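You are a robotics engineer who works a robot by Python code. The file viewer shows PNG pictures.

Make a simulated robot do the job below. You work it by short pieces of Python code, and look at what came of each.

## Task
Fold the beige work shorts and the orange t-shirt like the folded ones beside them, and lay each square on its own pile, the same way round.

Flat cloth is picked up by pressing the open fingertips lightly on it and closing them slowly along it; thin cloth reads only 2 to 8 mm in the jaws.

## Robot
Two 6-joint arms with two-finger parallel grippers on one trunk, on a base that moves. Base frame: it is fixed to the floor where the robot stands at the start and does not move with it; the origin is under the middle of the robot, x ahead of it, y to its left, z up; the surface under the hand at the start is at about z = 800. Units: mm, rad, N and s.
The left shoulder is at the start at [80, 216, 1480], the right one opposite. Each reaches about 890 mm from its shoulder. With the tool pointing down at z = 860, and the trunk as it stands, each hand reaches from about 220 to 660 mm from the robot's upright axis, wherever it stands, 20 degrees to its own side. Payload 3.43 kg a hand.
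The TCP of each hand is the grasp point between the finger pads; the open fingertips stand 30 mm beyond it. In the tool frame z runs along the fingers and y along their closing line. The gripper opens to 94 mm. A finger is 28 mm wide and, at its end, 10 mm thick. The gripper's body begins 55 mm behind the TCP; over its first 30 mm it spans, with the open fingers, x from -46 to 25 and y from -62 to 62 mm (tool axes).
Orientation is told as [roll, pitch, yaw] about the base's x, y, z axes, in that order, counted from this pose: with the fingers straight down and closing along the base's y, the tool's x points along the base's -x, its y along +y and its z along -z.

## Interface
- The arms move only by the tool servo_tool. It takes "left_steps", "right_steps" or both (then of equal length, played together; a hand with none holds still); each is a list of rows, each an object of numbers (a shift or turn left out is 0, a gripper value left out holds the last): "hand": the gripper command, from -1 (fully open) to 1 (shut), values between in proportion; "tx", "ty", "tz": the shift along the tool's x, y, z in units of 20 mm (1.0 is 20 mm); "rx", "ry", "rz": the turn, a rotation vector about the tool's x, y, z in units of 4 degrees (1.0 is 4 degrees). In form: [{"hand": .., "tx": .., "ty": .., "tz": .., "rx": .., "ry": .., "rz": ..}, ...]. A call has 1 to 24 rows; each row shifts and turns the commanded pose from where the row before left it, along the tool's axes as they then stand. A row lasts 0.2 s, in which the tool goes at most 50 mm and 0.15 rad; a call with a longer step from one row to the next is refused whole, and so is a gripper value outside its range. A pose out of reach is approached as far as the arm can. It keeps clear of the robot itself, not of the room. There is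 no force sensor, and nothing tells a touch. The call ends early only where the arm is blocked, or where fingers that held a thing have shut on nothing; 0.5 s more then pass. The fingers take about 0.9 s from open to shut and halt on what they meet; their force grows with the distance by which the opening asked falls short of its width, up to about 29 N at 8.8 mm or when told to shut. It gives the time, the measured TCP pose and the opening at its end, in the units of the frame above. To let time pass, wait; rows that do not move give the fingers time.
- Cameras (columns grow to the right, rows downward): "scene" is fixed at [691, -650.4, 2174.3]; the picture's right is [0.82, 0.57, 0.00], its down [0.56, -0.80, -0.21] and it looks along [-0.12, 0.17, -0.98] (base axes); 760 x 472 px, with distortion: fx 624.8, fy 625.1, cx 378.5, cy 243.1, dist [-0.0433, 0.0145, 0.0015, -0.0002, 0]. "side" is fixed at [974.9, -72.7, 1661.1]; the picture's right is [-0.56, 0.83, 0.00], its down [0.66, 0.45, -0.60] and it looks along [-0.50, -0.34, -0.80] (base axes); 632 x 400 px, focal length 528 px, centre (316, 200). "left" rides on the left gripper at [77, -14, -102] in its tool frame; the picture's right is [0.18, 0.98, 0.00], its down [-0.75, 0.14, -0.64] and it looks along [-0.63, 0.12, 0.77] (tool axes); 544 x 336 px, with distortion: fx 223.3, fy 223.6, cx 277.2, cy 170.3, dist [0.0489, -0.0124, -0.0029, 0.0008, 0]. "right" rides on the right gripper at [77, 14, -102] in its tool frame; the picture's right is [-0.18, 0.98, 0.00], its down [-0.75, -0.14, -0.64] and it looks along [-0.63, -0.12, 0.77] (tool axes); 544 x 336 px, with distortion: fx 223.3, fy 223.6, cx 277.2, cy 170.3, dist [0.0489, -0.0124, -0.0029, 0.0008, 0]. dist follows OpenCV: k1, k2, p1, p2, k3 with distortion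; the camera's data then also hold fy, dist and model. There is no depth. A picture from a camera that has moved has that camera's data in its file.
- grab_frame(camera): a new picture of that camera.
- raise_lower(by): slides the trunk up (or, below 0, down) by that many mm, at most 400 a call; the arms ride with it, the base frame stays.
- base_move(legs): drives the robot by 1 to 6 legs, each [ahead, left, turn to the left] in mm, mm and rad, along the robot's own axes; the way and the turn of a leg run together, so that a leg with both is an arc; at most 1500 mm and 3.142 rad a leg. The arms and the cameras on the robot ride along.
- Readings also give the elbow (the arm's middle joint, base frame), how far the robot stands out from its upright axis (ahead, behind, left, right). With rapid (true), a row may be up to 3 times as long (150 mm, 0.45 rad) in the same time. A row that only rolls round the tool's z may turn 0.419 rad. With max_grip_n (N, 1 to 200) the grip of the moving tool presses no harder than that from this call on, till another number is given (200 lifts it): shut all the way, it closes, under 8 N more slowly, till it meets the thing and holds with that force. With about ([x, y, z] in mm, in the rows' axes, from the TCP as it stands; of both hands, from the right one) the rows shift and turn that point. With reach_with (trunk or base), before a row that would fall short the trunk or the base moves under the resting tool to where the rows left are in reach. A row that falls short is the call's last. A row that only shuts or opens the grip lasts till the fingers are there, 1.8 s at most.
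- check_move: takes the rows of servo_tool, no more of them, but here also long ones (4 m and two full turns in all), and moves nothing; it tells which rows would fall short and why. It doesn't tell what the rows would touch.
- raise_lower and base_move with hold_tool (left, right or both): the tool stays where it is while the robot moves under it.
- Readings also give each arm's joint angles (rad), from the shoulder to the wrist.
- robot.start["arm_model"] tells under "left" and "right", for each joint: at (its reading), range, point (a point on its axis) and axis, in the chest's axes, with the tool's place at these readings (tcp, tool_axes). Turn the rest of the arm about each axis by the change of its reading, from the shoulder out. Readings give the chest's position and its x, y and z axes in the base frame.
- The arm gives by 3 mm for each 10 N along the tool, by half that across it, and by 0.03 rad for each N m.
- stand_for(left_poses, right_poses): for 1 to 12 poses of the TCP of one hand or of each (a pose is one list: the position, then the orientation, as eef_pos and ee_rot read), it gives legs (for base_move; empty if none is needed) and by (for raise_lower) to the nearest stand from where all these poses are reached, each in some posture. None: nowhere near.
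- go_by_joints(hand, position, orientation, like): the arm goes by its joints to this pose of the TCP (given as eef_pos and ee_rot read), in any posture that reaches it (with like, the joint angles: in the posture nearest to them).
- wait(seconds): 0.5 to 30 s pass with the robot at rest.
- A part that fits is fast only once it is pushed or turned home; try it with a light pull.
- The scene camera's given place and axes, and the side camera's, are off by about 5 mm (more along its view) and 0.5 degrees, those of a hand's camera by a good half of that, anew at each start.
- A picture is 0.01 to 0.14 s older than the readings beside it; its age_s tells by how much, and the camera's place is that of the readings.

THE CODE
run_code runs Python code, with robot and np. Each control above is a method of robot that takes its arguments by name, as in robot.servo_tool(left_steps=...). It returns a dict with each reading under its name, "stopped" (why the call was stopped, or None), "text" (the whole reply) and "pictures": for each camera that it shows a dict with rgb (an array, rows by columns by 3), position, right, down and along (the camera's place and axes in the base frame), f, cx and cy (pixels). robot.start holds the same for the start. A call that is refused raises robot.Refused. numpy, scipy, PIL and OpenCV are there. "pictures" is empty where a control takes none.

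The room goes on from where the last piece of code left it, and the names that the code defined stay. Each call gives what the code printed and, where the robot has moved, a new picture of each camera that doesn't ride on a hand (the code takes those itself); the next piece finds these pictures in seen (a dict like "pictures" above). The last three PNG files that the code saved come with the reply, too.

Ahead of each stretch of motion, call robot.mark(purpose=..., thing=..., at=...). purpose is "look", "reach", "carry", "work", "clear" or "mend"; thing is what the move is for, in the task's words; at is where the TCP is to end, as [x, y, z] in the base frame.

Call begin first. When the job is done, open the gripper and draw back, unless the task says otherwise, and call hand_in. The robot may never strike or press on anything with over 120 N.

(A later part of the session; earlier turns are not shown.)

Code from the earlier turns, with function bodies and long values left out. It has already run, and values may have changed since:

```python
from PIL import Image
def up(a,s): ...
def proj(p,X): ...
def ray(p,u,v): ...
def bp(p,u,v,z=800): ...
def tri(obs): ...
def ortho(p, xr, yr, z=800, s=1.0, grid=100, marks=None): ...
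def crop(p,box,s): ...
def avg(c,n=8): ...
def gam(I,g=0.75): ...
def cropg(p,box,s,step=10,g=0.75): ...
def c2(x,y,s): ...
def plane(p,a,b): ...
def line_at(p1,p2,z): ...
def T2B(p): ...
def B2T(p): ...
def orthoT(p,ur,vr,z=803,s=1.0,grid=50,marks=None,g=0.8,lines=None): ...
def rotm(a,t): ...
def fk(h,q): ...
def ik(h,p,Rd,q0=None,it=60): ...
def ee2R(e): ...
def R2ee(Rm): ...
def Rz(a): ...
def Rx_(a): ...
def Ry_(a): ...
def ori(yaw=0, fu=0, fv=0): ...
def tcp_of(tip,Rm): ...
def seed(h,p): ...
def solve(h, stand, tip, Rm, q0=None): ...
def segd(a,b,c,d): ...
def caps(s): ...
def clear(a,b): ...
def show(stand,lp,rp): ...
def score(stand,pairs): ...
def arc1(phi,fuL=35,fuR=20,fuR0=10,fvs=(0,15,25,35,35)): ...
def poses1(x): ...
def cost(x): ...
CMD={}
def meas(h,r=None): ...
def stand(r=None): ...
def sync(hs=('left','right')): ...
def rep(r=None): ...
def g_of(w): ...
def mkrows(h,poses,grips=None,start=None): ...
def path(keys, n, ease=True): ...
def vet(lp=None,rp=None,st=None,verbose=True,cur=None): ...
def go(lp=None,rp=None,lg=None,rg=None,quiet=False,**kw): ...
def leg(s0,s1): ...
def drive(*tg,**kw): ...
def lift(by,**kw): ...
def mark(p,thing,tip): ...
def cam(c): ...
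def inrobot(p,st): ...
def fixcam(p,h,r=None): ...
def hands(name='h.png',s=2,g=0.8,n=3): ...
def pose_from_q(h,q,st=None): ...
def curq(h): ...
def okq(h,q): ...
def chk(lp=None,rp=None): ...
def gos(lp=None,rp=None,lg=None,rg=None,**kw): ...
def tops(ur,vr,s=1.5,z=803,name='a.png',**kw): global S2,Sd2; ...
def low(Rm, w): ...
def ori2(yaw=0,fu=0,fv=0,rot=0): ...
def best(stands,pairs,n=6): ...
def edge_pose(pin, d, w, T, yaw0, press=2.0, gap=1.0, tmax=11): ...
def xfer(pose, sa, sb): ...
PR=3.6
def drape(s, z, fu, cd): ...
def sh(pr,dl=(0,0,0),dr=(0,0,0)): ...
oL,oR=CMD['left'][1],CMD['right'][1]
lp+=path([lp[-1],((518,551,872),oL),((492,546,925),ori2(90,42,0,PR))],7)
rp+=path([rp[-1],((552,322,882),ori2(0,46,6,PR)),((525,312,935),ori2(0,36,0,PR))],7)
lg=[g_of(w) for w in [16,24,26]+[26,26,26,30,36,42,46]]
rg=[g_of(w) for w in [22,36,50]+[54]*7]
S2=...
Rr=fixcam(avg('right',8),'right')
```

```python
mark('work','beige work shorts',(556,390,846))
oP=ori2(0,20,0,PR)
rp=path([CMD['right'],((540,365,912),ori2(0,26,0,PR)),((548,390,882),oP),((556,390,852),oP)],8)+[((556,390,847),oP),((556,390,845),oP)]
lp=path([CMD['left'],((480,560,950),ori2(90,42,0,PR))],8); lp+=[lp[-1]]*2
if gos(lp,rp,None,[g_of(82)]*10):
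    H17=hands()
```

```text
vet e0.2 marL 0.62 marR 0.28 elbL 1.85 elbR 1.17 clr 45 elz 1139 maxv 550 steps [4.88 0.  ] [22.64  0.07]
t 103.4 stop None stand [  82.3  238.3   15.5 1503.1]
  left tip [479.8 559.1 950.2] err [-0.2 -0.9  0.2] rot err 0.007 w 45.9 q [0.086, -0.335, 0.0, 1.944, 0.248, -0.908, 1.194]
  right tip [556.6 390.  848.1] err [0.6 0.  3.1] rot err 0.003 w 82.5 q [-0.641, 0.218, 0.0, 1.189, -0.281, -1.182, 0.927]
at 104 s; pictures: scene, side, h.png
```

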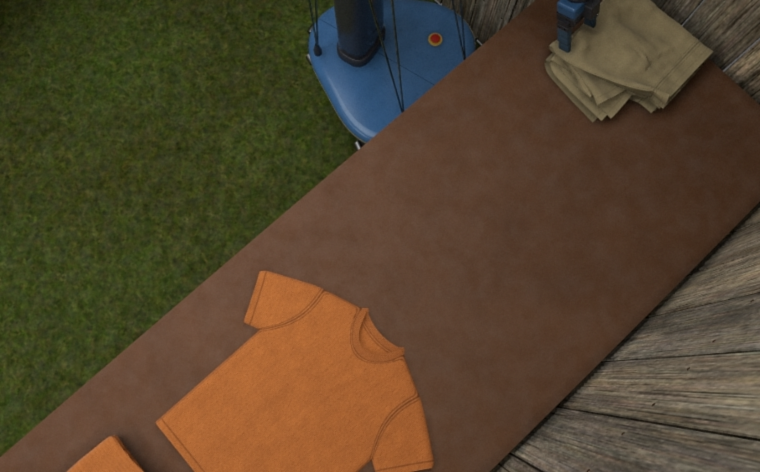

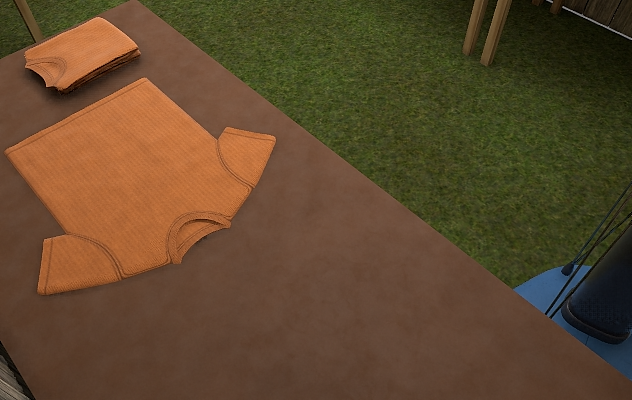

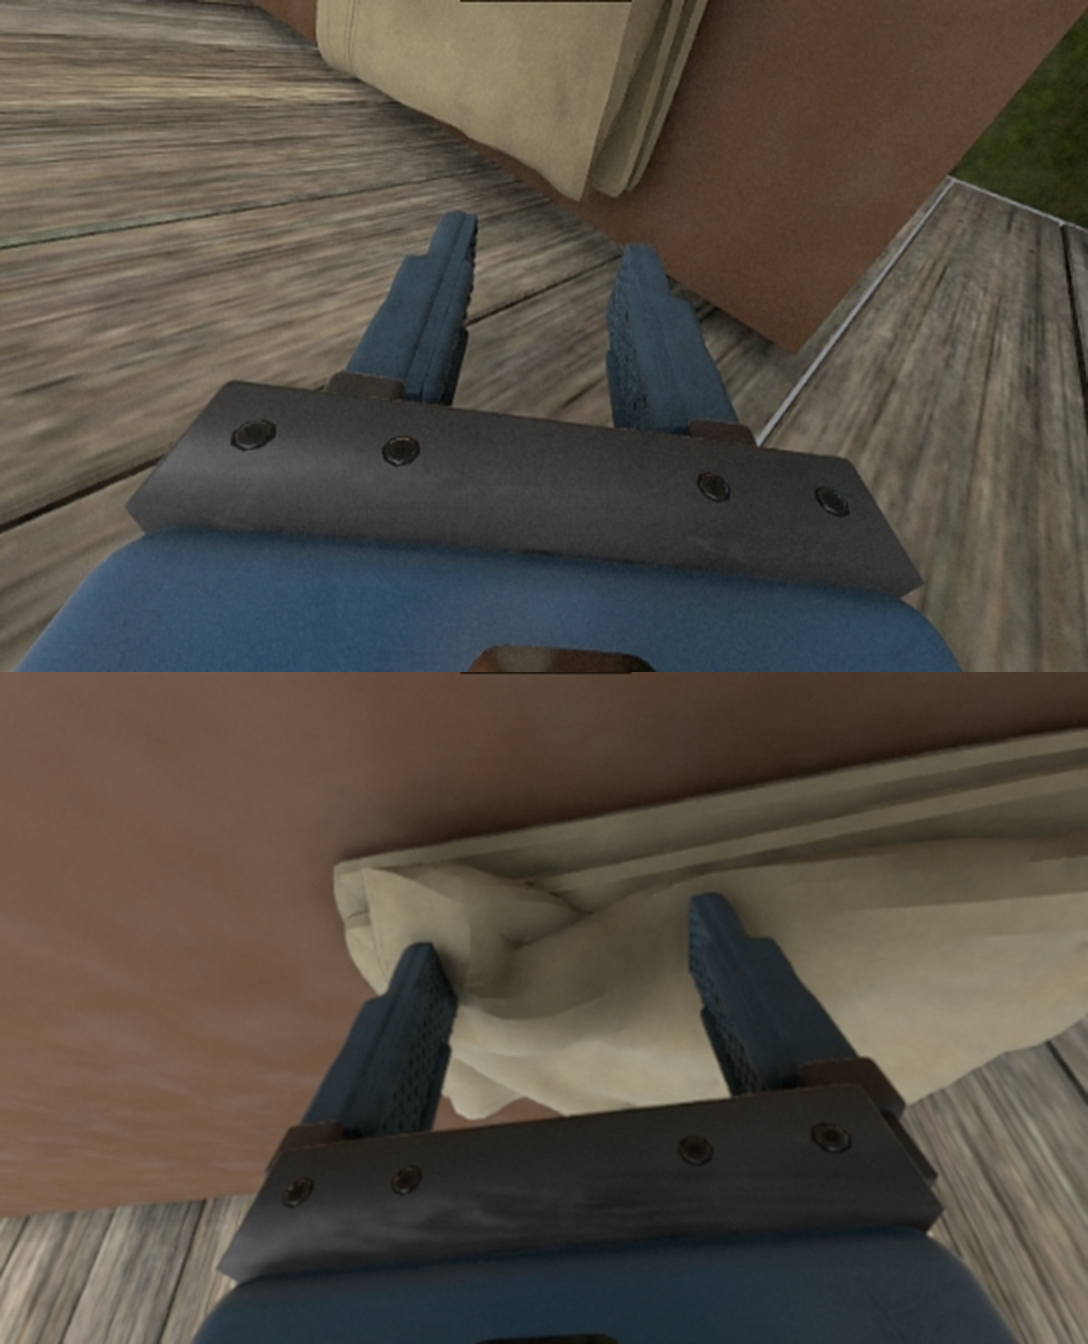

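```python
mark('clear','beige work shorts',(525,312,935))
rp=path([CMD['right'],((548,385,885),oP),((525,312,935),ori2(0,36,0,PR))],8)
if gos(None,rp,None,[g_of(82)]*3+[g_of(54)]*5):
    H17=hands()
    Rr2=fixcam(avg('right',8),'right'); S2=avg('scene',6)
    Image.fromarray(np.vstack([np.array(cropg(p,(230,0,544,160),4,20,0.55)) for p in (Rr,Rr2)])).save('a.png')
    orthoT(S2,(480,900),(200,680),z=845,s=2.4,g=0.65,lines=[[(534,588),(552,312),(811,410),(798,604),(534,588)]]).save('b.png')
```

```text
vet e0.2 marL 0.62 marR 0.27 elbL 1.94 elbR 1.20 clr 45 elz 1139 maxv 550 steps [0. 0.] [27.11  0.09]
t 105.8 stop None stand [  82.6  238.2   15.5 1503. ]
  left tip [480.  559.  950.2] err [ 0.  -1.   0.2] rot err 0.006 w 45.9 q [0.086, -0.335, 0.0, 1.944, 0.248, -0.908, 1.194]
  right tip [525.4 310.7 936.3] err [ 0.4 -1.3  1.3] rot err 0.004 w 53.7 q [-0.705, -0.148, 0.0, 1.794, -0.513, -1.265, 0.972]
at 106 s; pictures: scene, side, h.png, a.png, b.png
```

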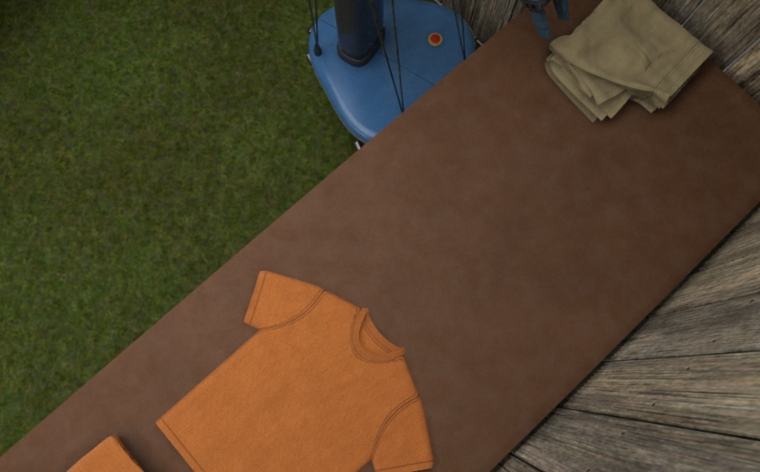

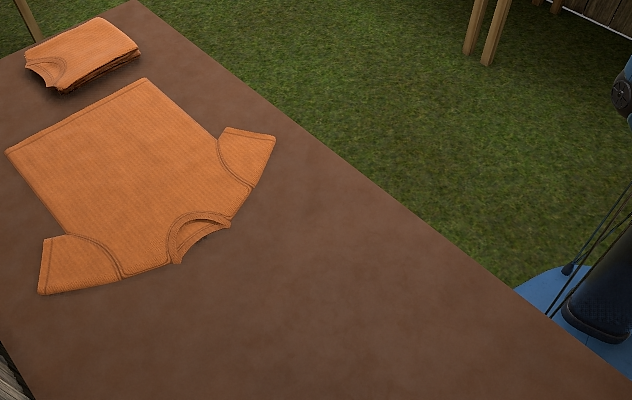

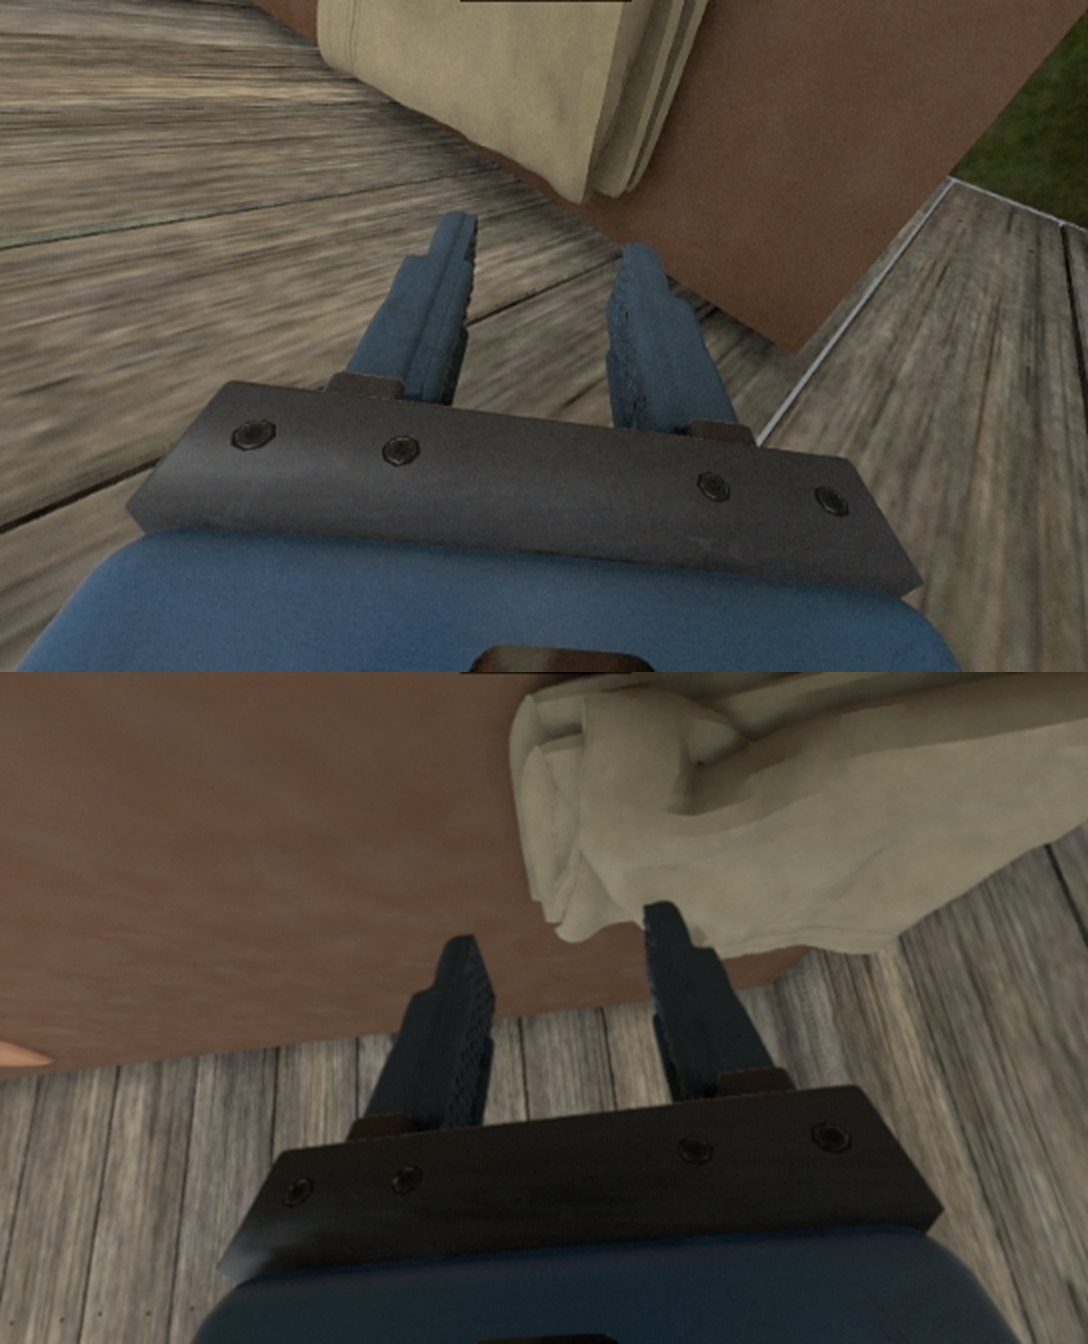

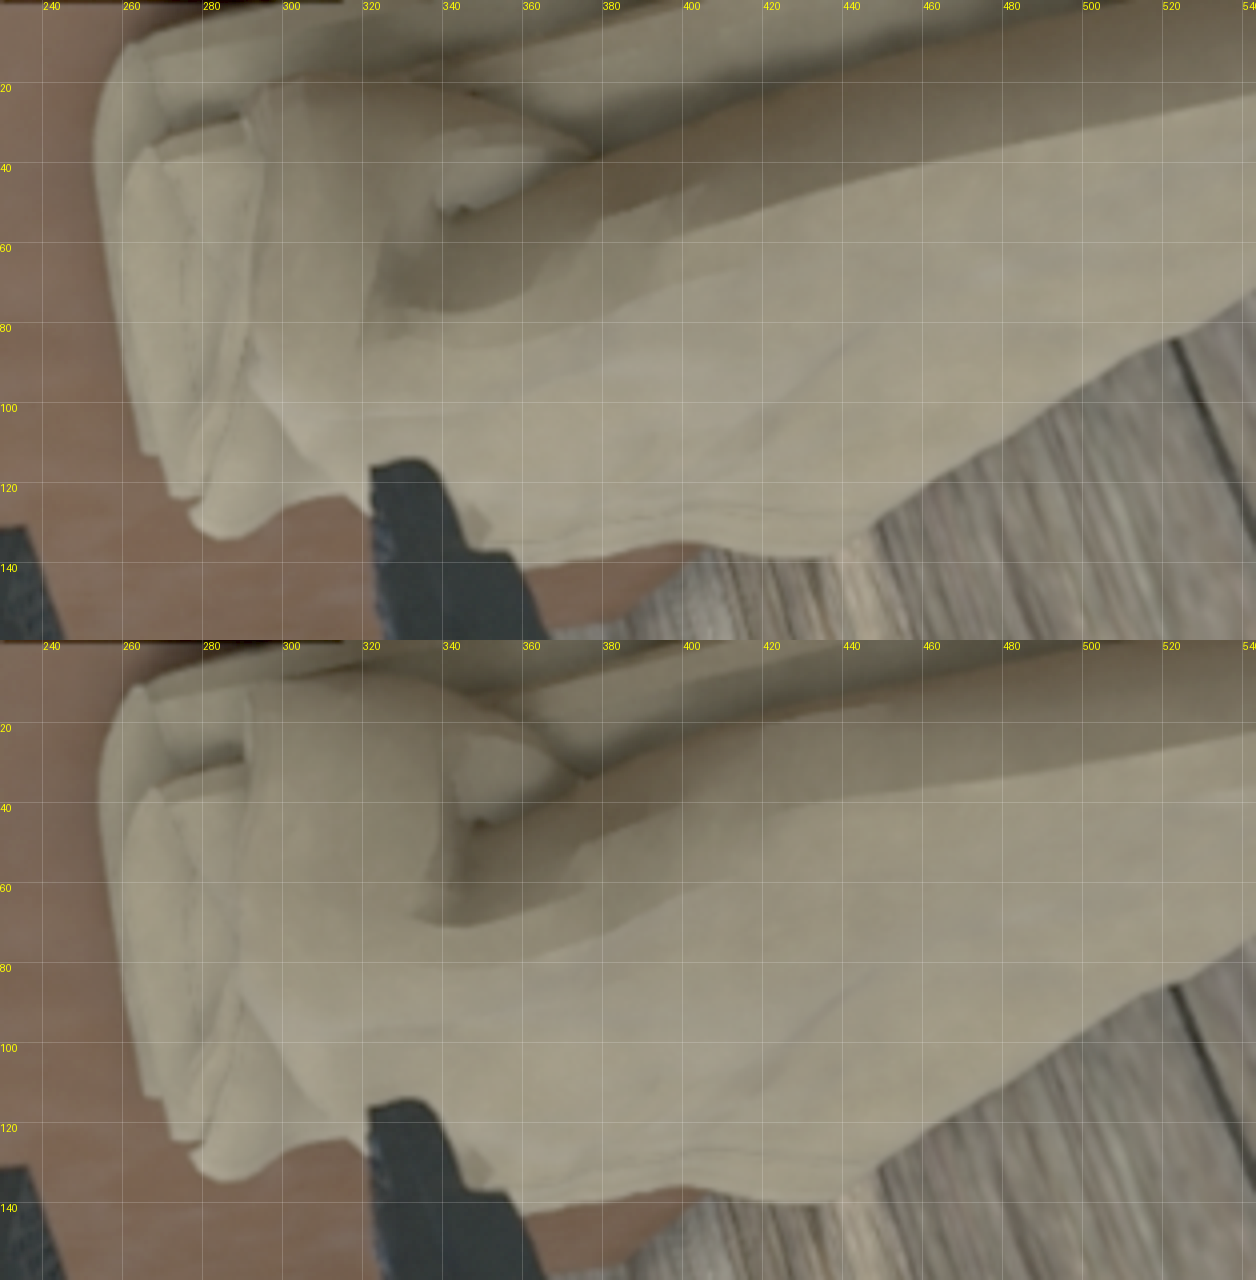

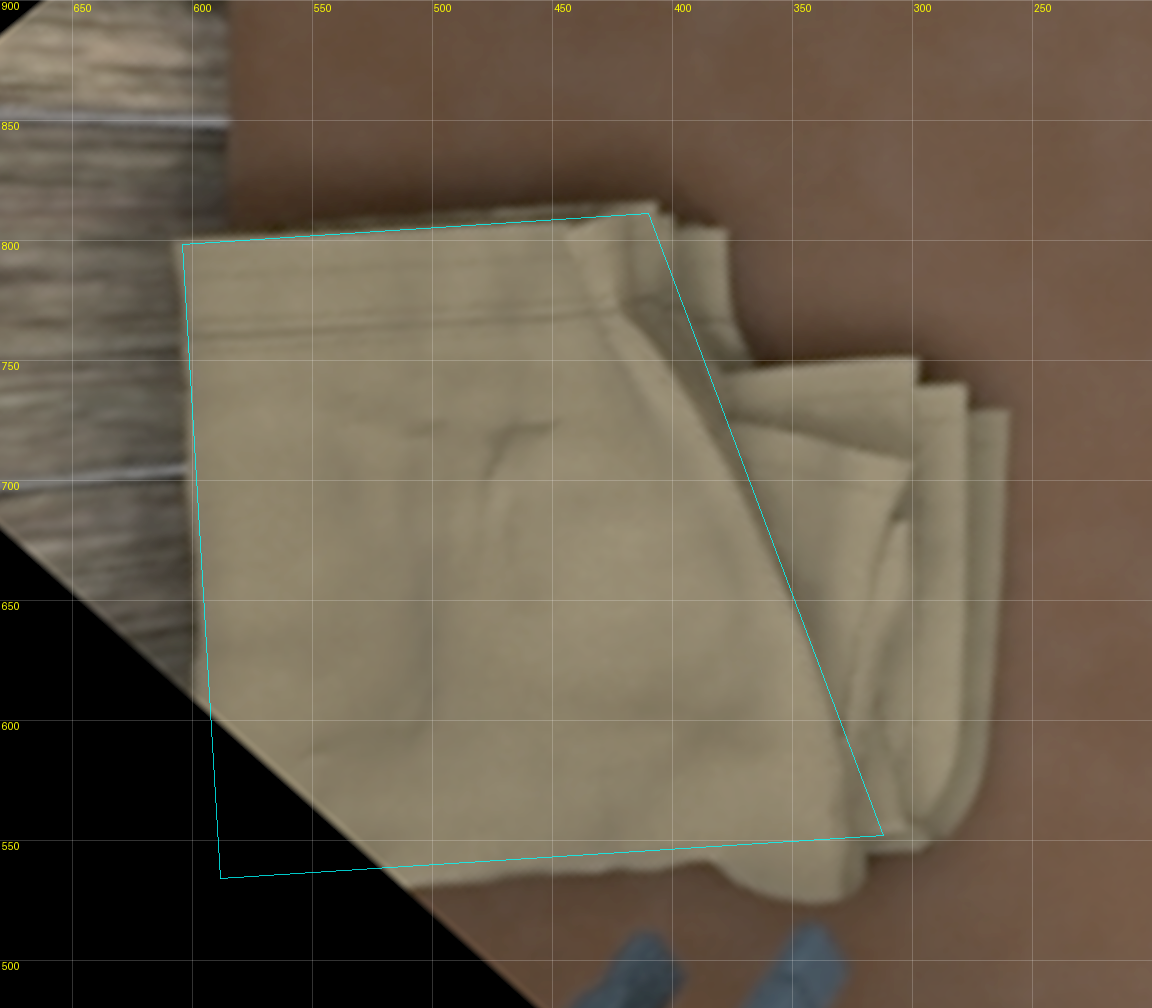

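```python
S3=avg('scene',10); Sd3=avg('side',10)
cropg(Sd3,(15,8,150,103),11,10,0.8).save('a.png')
cropg(S3,(55,425,160,472),12,10,0.7).save('b.png')
Image.fromarray(np.hstack([np.array(orthoT(p,(440,1070),(-930,-370),z=804,s=1.6)) for p in (S3,Sd3)])).save('c.png')
```

```text
at 106 s; pictures: a.png, b.png, c.png
```

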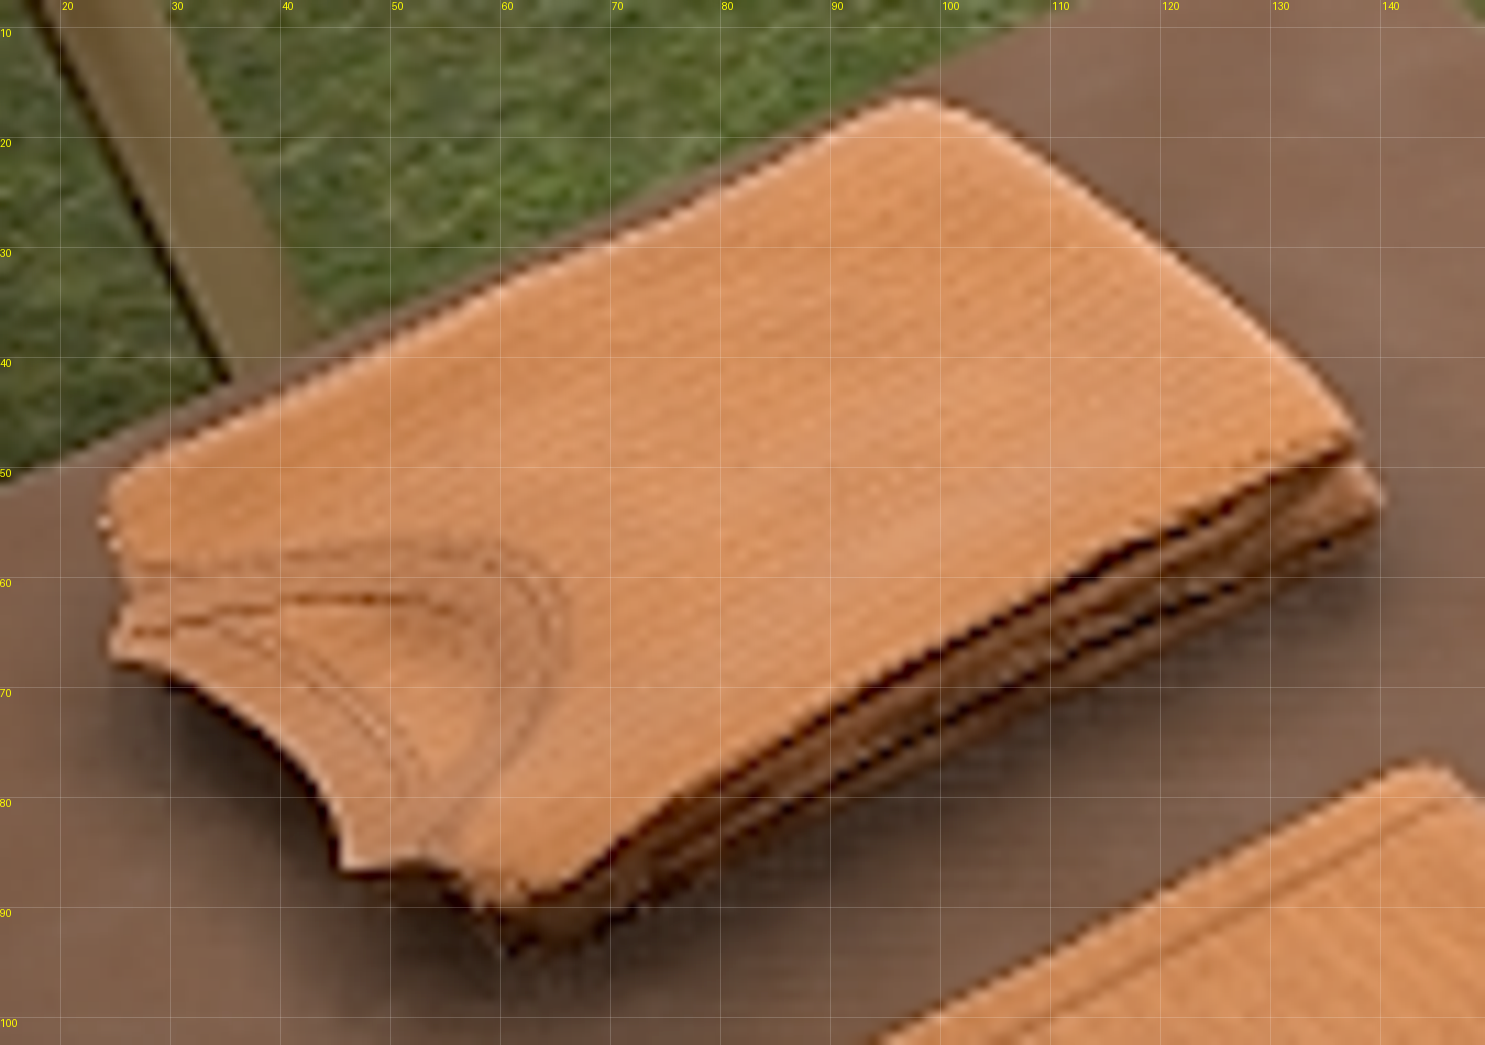

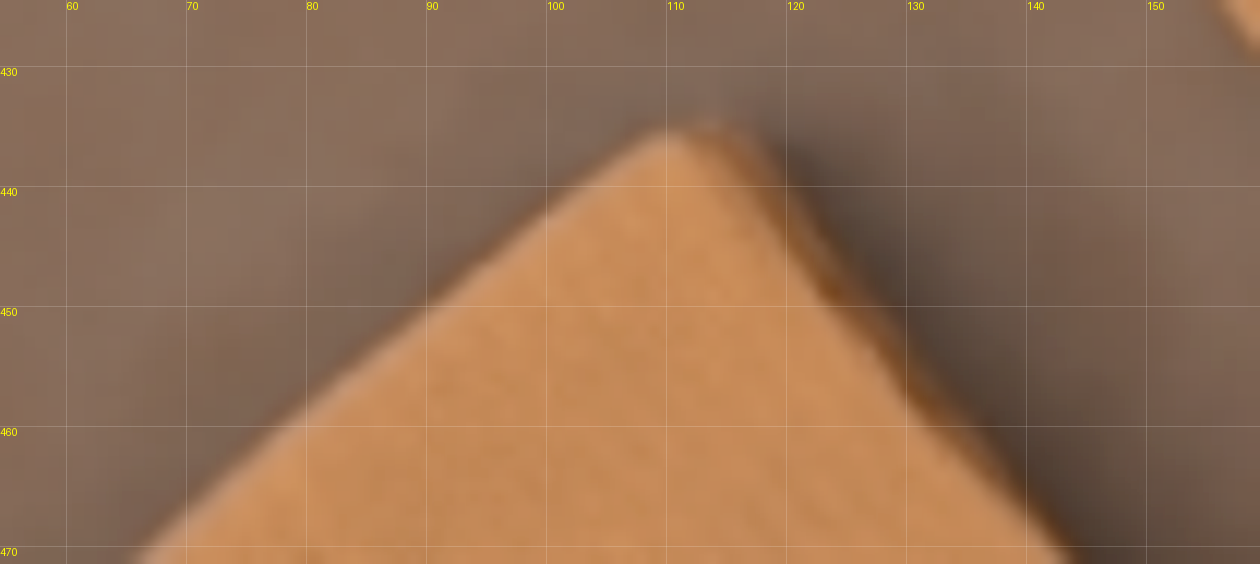

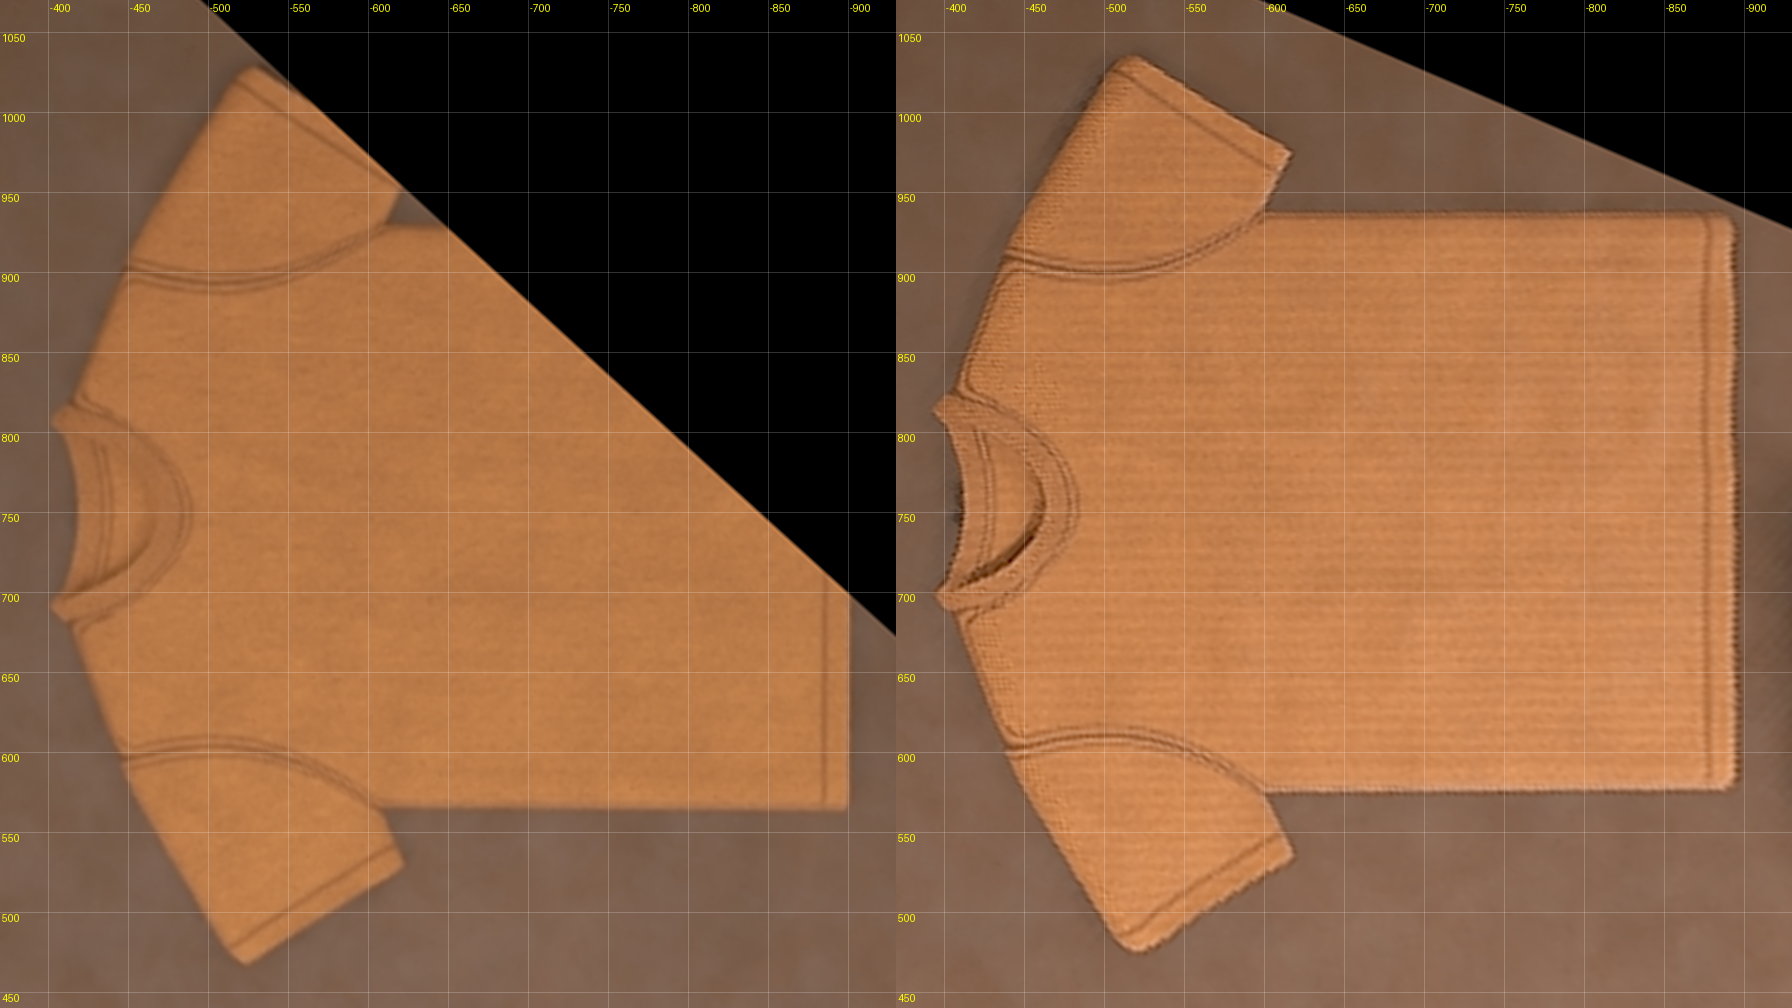

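```python
X,e=tri([(S3,111,436),(Sd3,137.3,47)]); print(B2T(X).round(),e)
X,e=tri([(S3,115,435),(Sd3,140,53)]); print(B2T(X).round(),e)
seqT=[(((846,-449,802),ori(90)),((846,-886,802),ori(0,0,3))),
      (((880,-449,1190),ori(90,35)),((880,-868,1205),ori(0,35,10))),
      (((680,-449,1020),ori(90,40)),((680,-868,1035),ori(0,40,10))),
      (((500,-449,822),ori(90,48)),((485,-868,825),ori(0,45,10))),
      (((455,-449,880),ori(90,45)),((450,-890,880),ori(0,40,5)))]
for u in (150,175):
  for zc in (1280,1320): print(u,zc,show((u,-660,0,zc),*seqT[0]))
  for zc in (1470,):
    for p in seqT[1:]: print('  ',zc,show((u,-660,0,zc),*p))
```

```text
[ 532. -982.  821.] [array([1. , 2.2]), array([ 1.8, -0.7])]
[ 532. -981.  802.] [array([0.8, 1.8]), array([ 1.5, -0.6])]
150 1280 L e0 q[-0.01  0.86  0.72 -0.   -1.58  1.58] m0.43 elz1071 | R e0 q[ 0.04  0.86  0.71  0.05 -1.58 -0.04] m0.43 elz1072 | clr 266
150 1320 L e0 q[-0.01  0.92  0.48 -0.   -1.4   1.58] m0.45 elz1129 | R e0 q[ 0.04  0.92  0.47  0.05 -1.39 -0.05] m0.43 elz1131 | clr 266
   1470 L e0 q[-0.01  0.65  1.62 -0.01 -1.67  1.58] m0.34 elz1205 | R e0 q[ 0.05  0.67  1.63  0.17 -1.69  0.08] m0.32 elz1210 | clr 258
   1470 L e0 q[-0.02 -0.12  2.1  -0.01 -1.29  1.59] m0.46 elz1106 | R e0 q[ 0.08 -0.11  2.13  0.19 -1.33  0.01] m0.43 elz1106 | clr 258
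   1470 L e0 q[-0.05 -0.6   1.72 -0.13 -0.29  1.72] m0.55 elz1150 | R e0 q[ 0.24 -0.62  1.77  0.67 -0.48 -0.66] m0.53 elz1155 | clr 256
   1470 L e0 q[-0.08 -0.78  2.01 -0.13 -0.45  1.74] m0.37 elz1186 | R e0 q[ 0.41 -0.75  2.05  0.5  -0.73 -0.66] m0.40 elz1180 | clr 237
175 1280 L e0 q[-0.01  0.74  0.95 -0.   -1.69  1.58] m0.32 elz1037 | R e0 q[ 0.04  0.74  0.94  0.05 -1.69 -0.03] m0.32 elz1038 | clr 266
175 1320 L e0 q[-0.01  0.75  0.8  -0.   -1.55  1.58] m0.46 elz1081 | R e0 q[ 0.04  0.75  0.79  0.05 -1.55 -0.04] m0.46 elz1082 | clr 266
   1470 L e0 q[-0.01  0.6   1.73 -0.01 -1.72  1.58] m0.29 elz1191 | R e0 q[ 0.05  0.62  1.74  0.18 -1.74  0.09] m0.27 elz1196 | clr 258
   1470 L e0 q[-0.02 -0.19  2.17 -0.01 -1.28  1.59] m0.40 elz1107 | R e0 q[ 0.09 -0.17  2.2   0.19 -1.33 -0.  ] m0.37 elz1107 | clr 258
   1470 L e0 q[-0.06 -0.66  1.74 -0.2  -0.25  1.8 ] m0.49 elz1161 | R e0 q[ 0.32 -0.68  1.78  0.79 -0.5  -0.84] m0.47 elz1165 | clr 256
   1470 L e0 q[-0.13 -0.84  2.02 -0.23 -0.41  1.88] m0.31 elz1201 | R e0 q[ 0.6  -0.81  2.06  0.63 -0.79 -0.92] m0.34 elz1193 | clr 205
at 106 s; pictures: none, as the robot has not moved
```

```python
mark('reach','orange t-shirt',(846,-449,802))
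r=drive((158,-660,0))
H18=hands('a.png')
lp=path([CMD['left'],((846,-449,1040),ori(90))],12)
rp=path([CMD['right'],((740,-820,1000),ori(-4,16,1)),((846,-886,1040),ori(0,0,3))],12)
if gos(lp,rp,[g_of(44)]*12,[g_of(42)]*12):
    H19=hands('b.png')
    r=lift(-195)
    H20=hands()
```

```text
t 111.1 stop None stand [ 155.1 -642.     0.  1503. ]
  left tip [ 623.5 -437.9  950.3] err [0. 0. 0.] rot err 0.000 w 45.9 q [0.084, -0.335, 0.0, 1.944, 0.246, -0.908, 1.196]
  right tip [ 600.8 -689.1  935.9] err [0. 0. 0.] rot err 0.000 w 53.7 q [-0.707, -0.148, 0.0, 1.792, -0.513, -1.265, 0.974]
vet e0.1 marL 0.32 marR 0.31 elbL 0.83 elbR 0.82 clr 104 elz 1139 maxv -409 steps [27.69  0.08] [40.49  0.08]
t 114.1 stop None stand [ 154.9 -639.6    0.  1503.1]
  left tip [ 846.1 -447.5 1039.6] err [ 0.1  1.5 -0.4] rot err 0.004 w 42.9 q [-0.04, 0.827, 0.0, 0.826, -0.003, -1.653, 1.607]
  right tip [ 846.1 -884.4 1040.5] err [0.1 1.6 0.5] rot err 0.002 w 41.7 q [0.068, 0.831, 0.0, 0.822, 0.051, -1.655, -0.063]
t 117.2 stop None stand [ 154.8 -639.7    0.  1308.5]
  left tip [ 845.7 -447.3  845.5] err [0. 0. 0.] rot err 0.000 w 42.9 q [-0.04, 0.826, 0.0, 0.831, -0.003, -1.656, 1.607]
  right tip [ 846.4 -884.7  846.3] err [0. 0. 0.] rot err 0.000 w 41.7 q [0.068, 0.831, 0.0, 0.822, 0.051, -1.655, -0.063]
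at 117 s; pictures: scene, side, a.png, b.png, h.png
```

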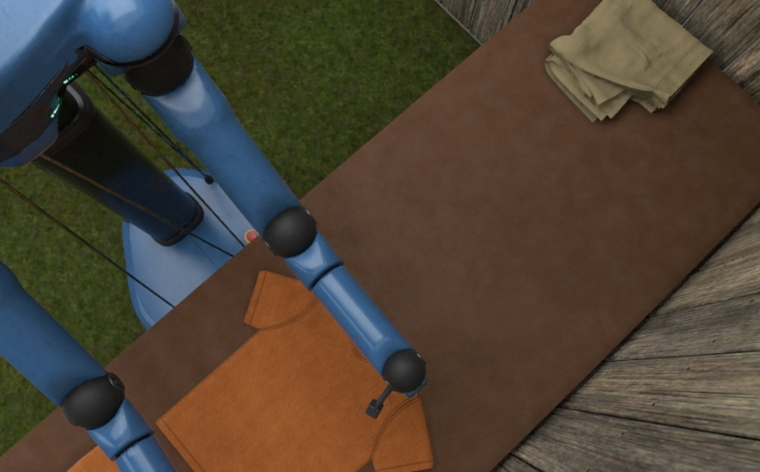

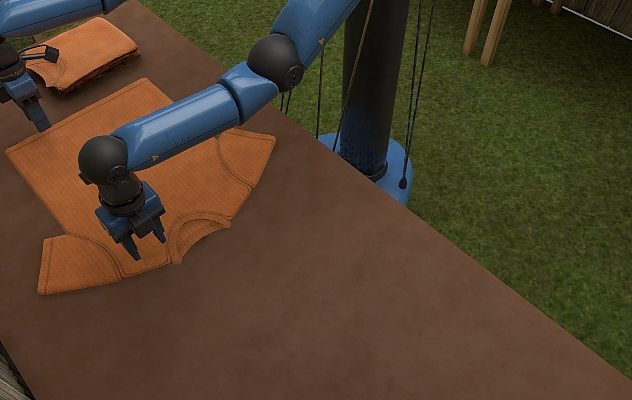

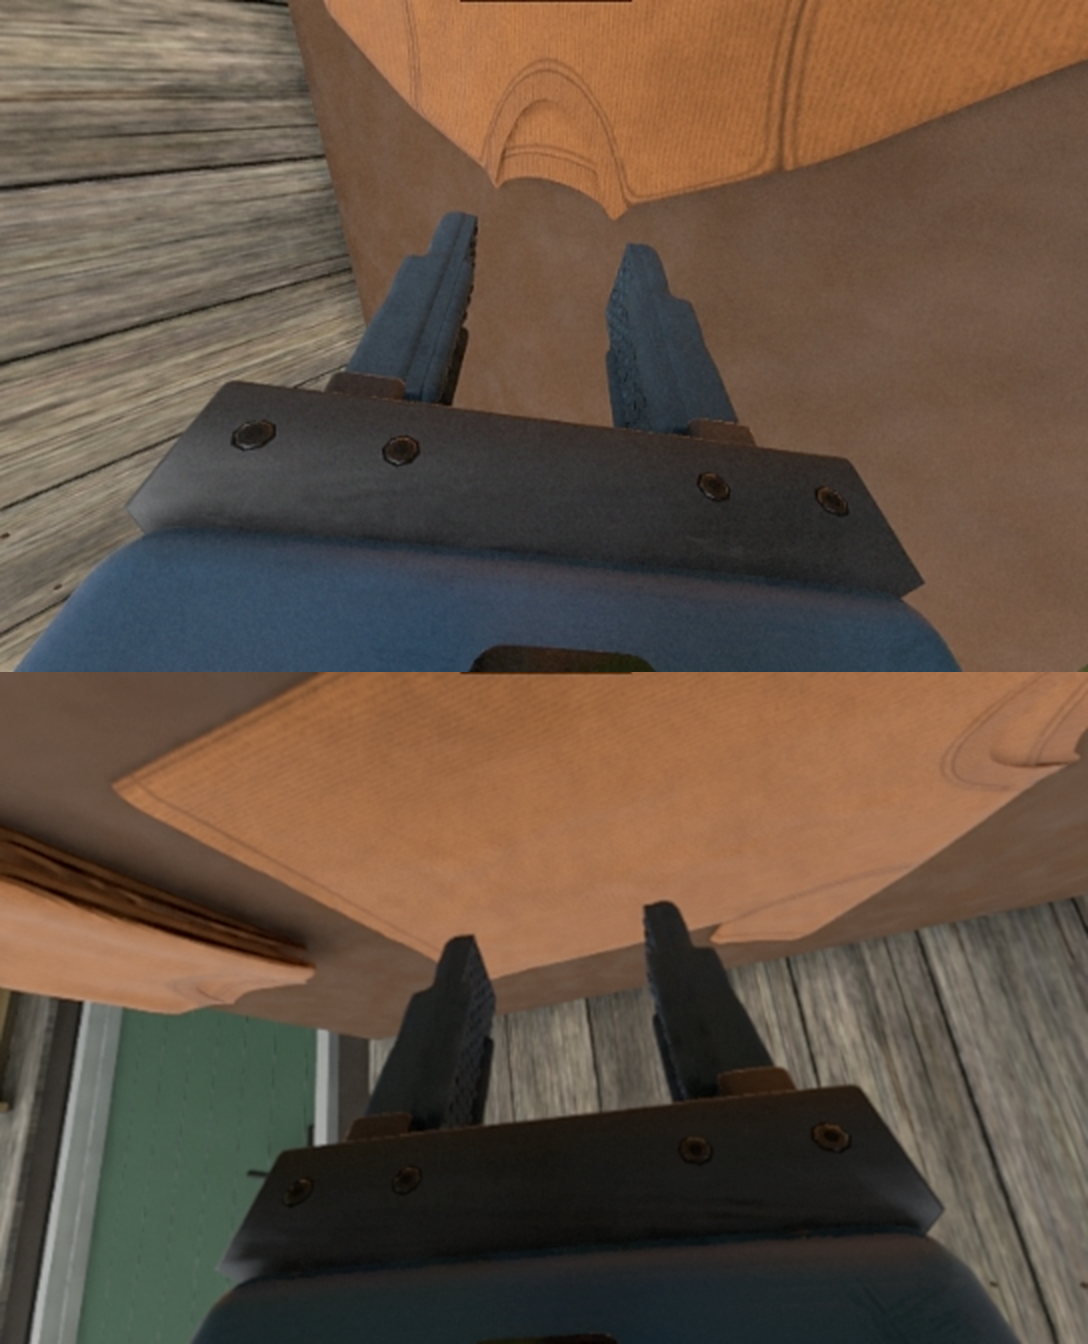

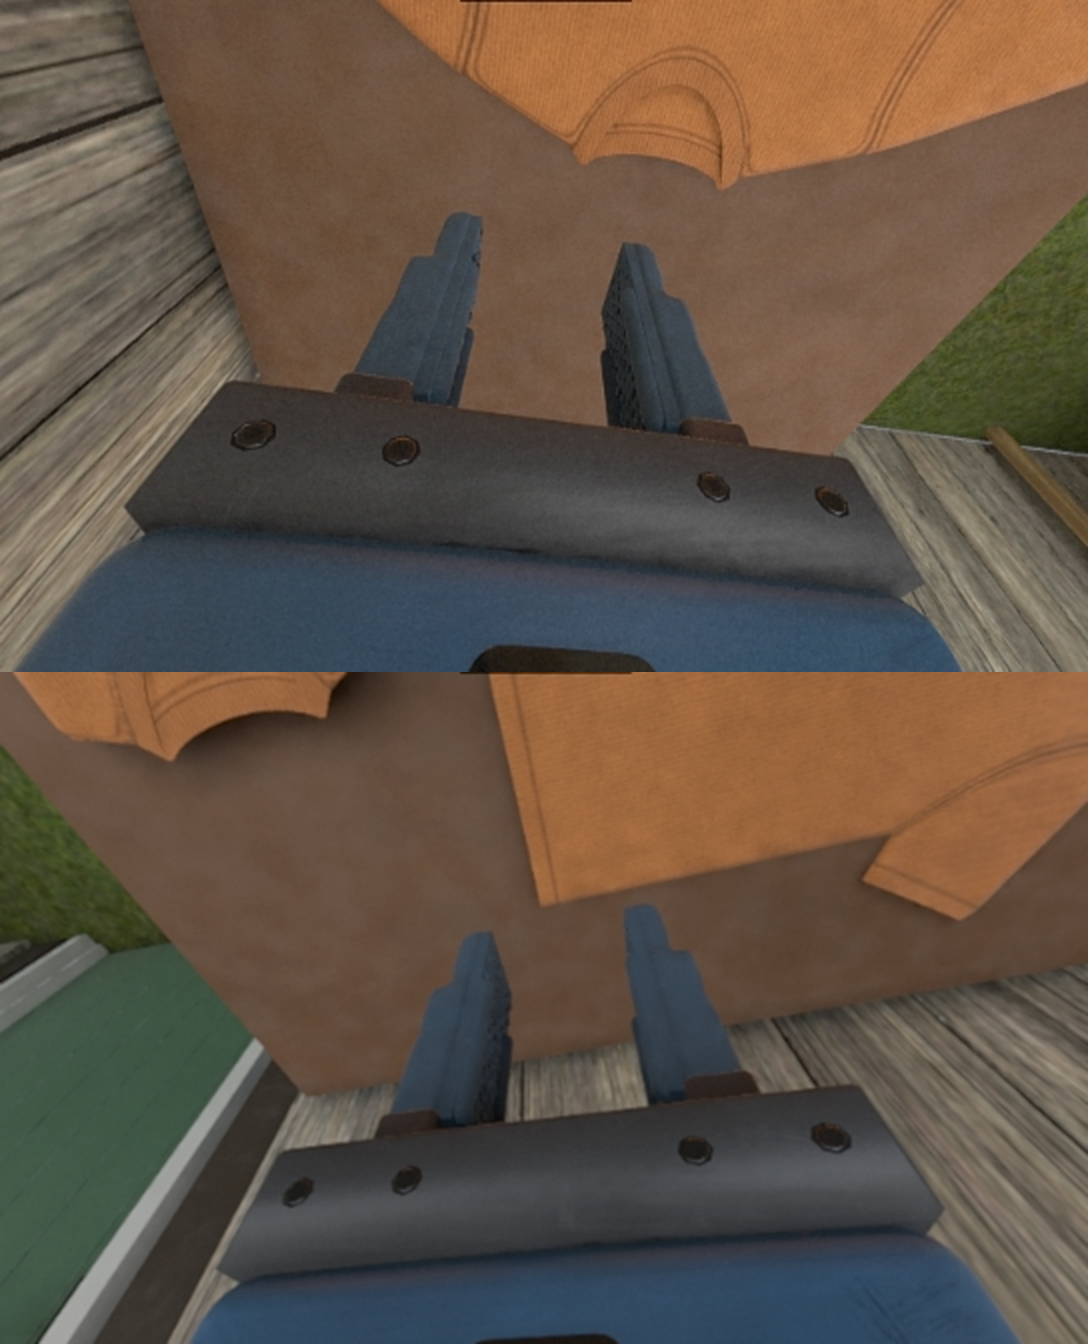

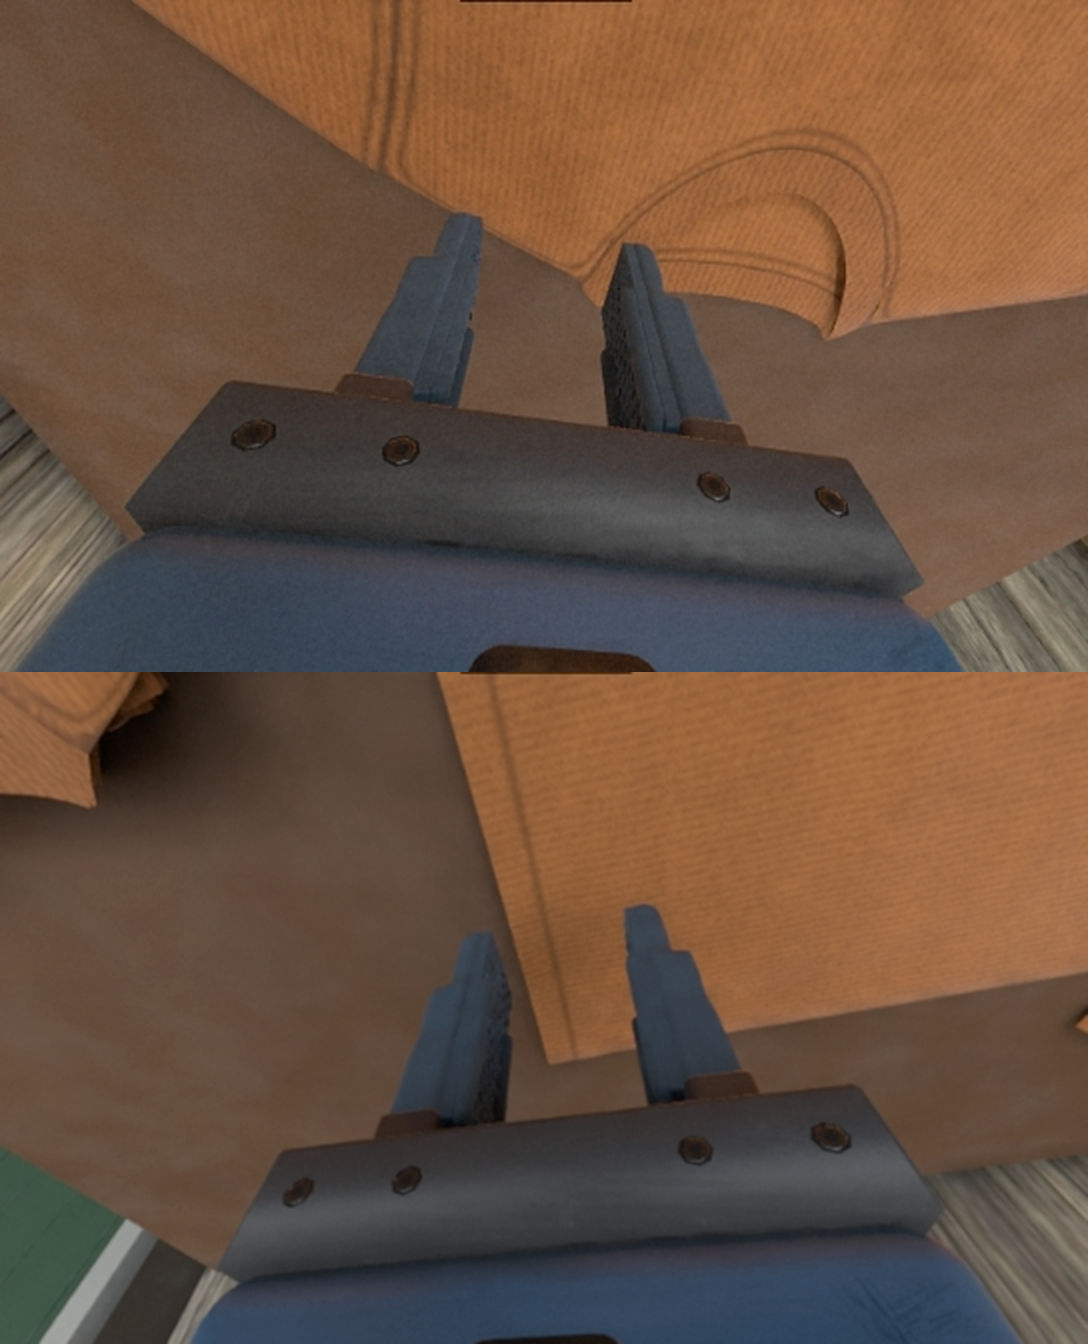

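```python
a=orthoT(H20[0],(660,940),(-520,-370),z=802,s=3.5,grid=20); b=orthoT(H20[1],(770,950),(-960,-810),z=802,s=3.5,grid=20)
I=Image.new('RGB',(a.width+b.width,a.height)); I.paste(a,(0,0)); I.paste(b,(a.width,0)); I.save('a.png')
for nm,o in {'tipL':[(H19[1],*c2(326,717-672,2)),(H20[1],*c2(95,807-672,2)),(Sd3,46,86.3)],'tipR':[(H19[1],*c2(173,760-672,2)),(Sd3,24.8,67)]}.items():
    X,e=tri(o); print(nm,B2T(X).round(),e)
    if len(o)==3: X,e=tri(o[:2]); print(nm,B2T(X).round(),e)
cropg(H18[1],(0,60,180,180),8,20,0.6).save('b.png')
Image.fromarray(np.hstack([np.array(orthoT(p,(500,820),(-1230,-930),z=832,s=2.4)) for p in (Sd3,H19[1])])).save('c.png')
```

```text
tipL [  779. -1014.   818.] [array([-1.3, -2.4]), array([ 7.2, -7.9]), array([-3.6, -1.1])]
tipL [  780. -1008.   834.] [array([-0.1, -0.2]), array([0.2, 0.2])]
tipR [  782. -1128.   807.] [array([-0.9, -4.7]), array([-2.5,  0. ])]
at 117 s; pictures: a.png, b.png, c.png
```

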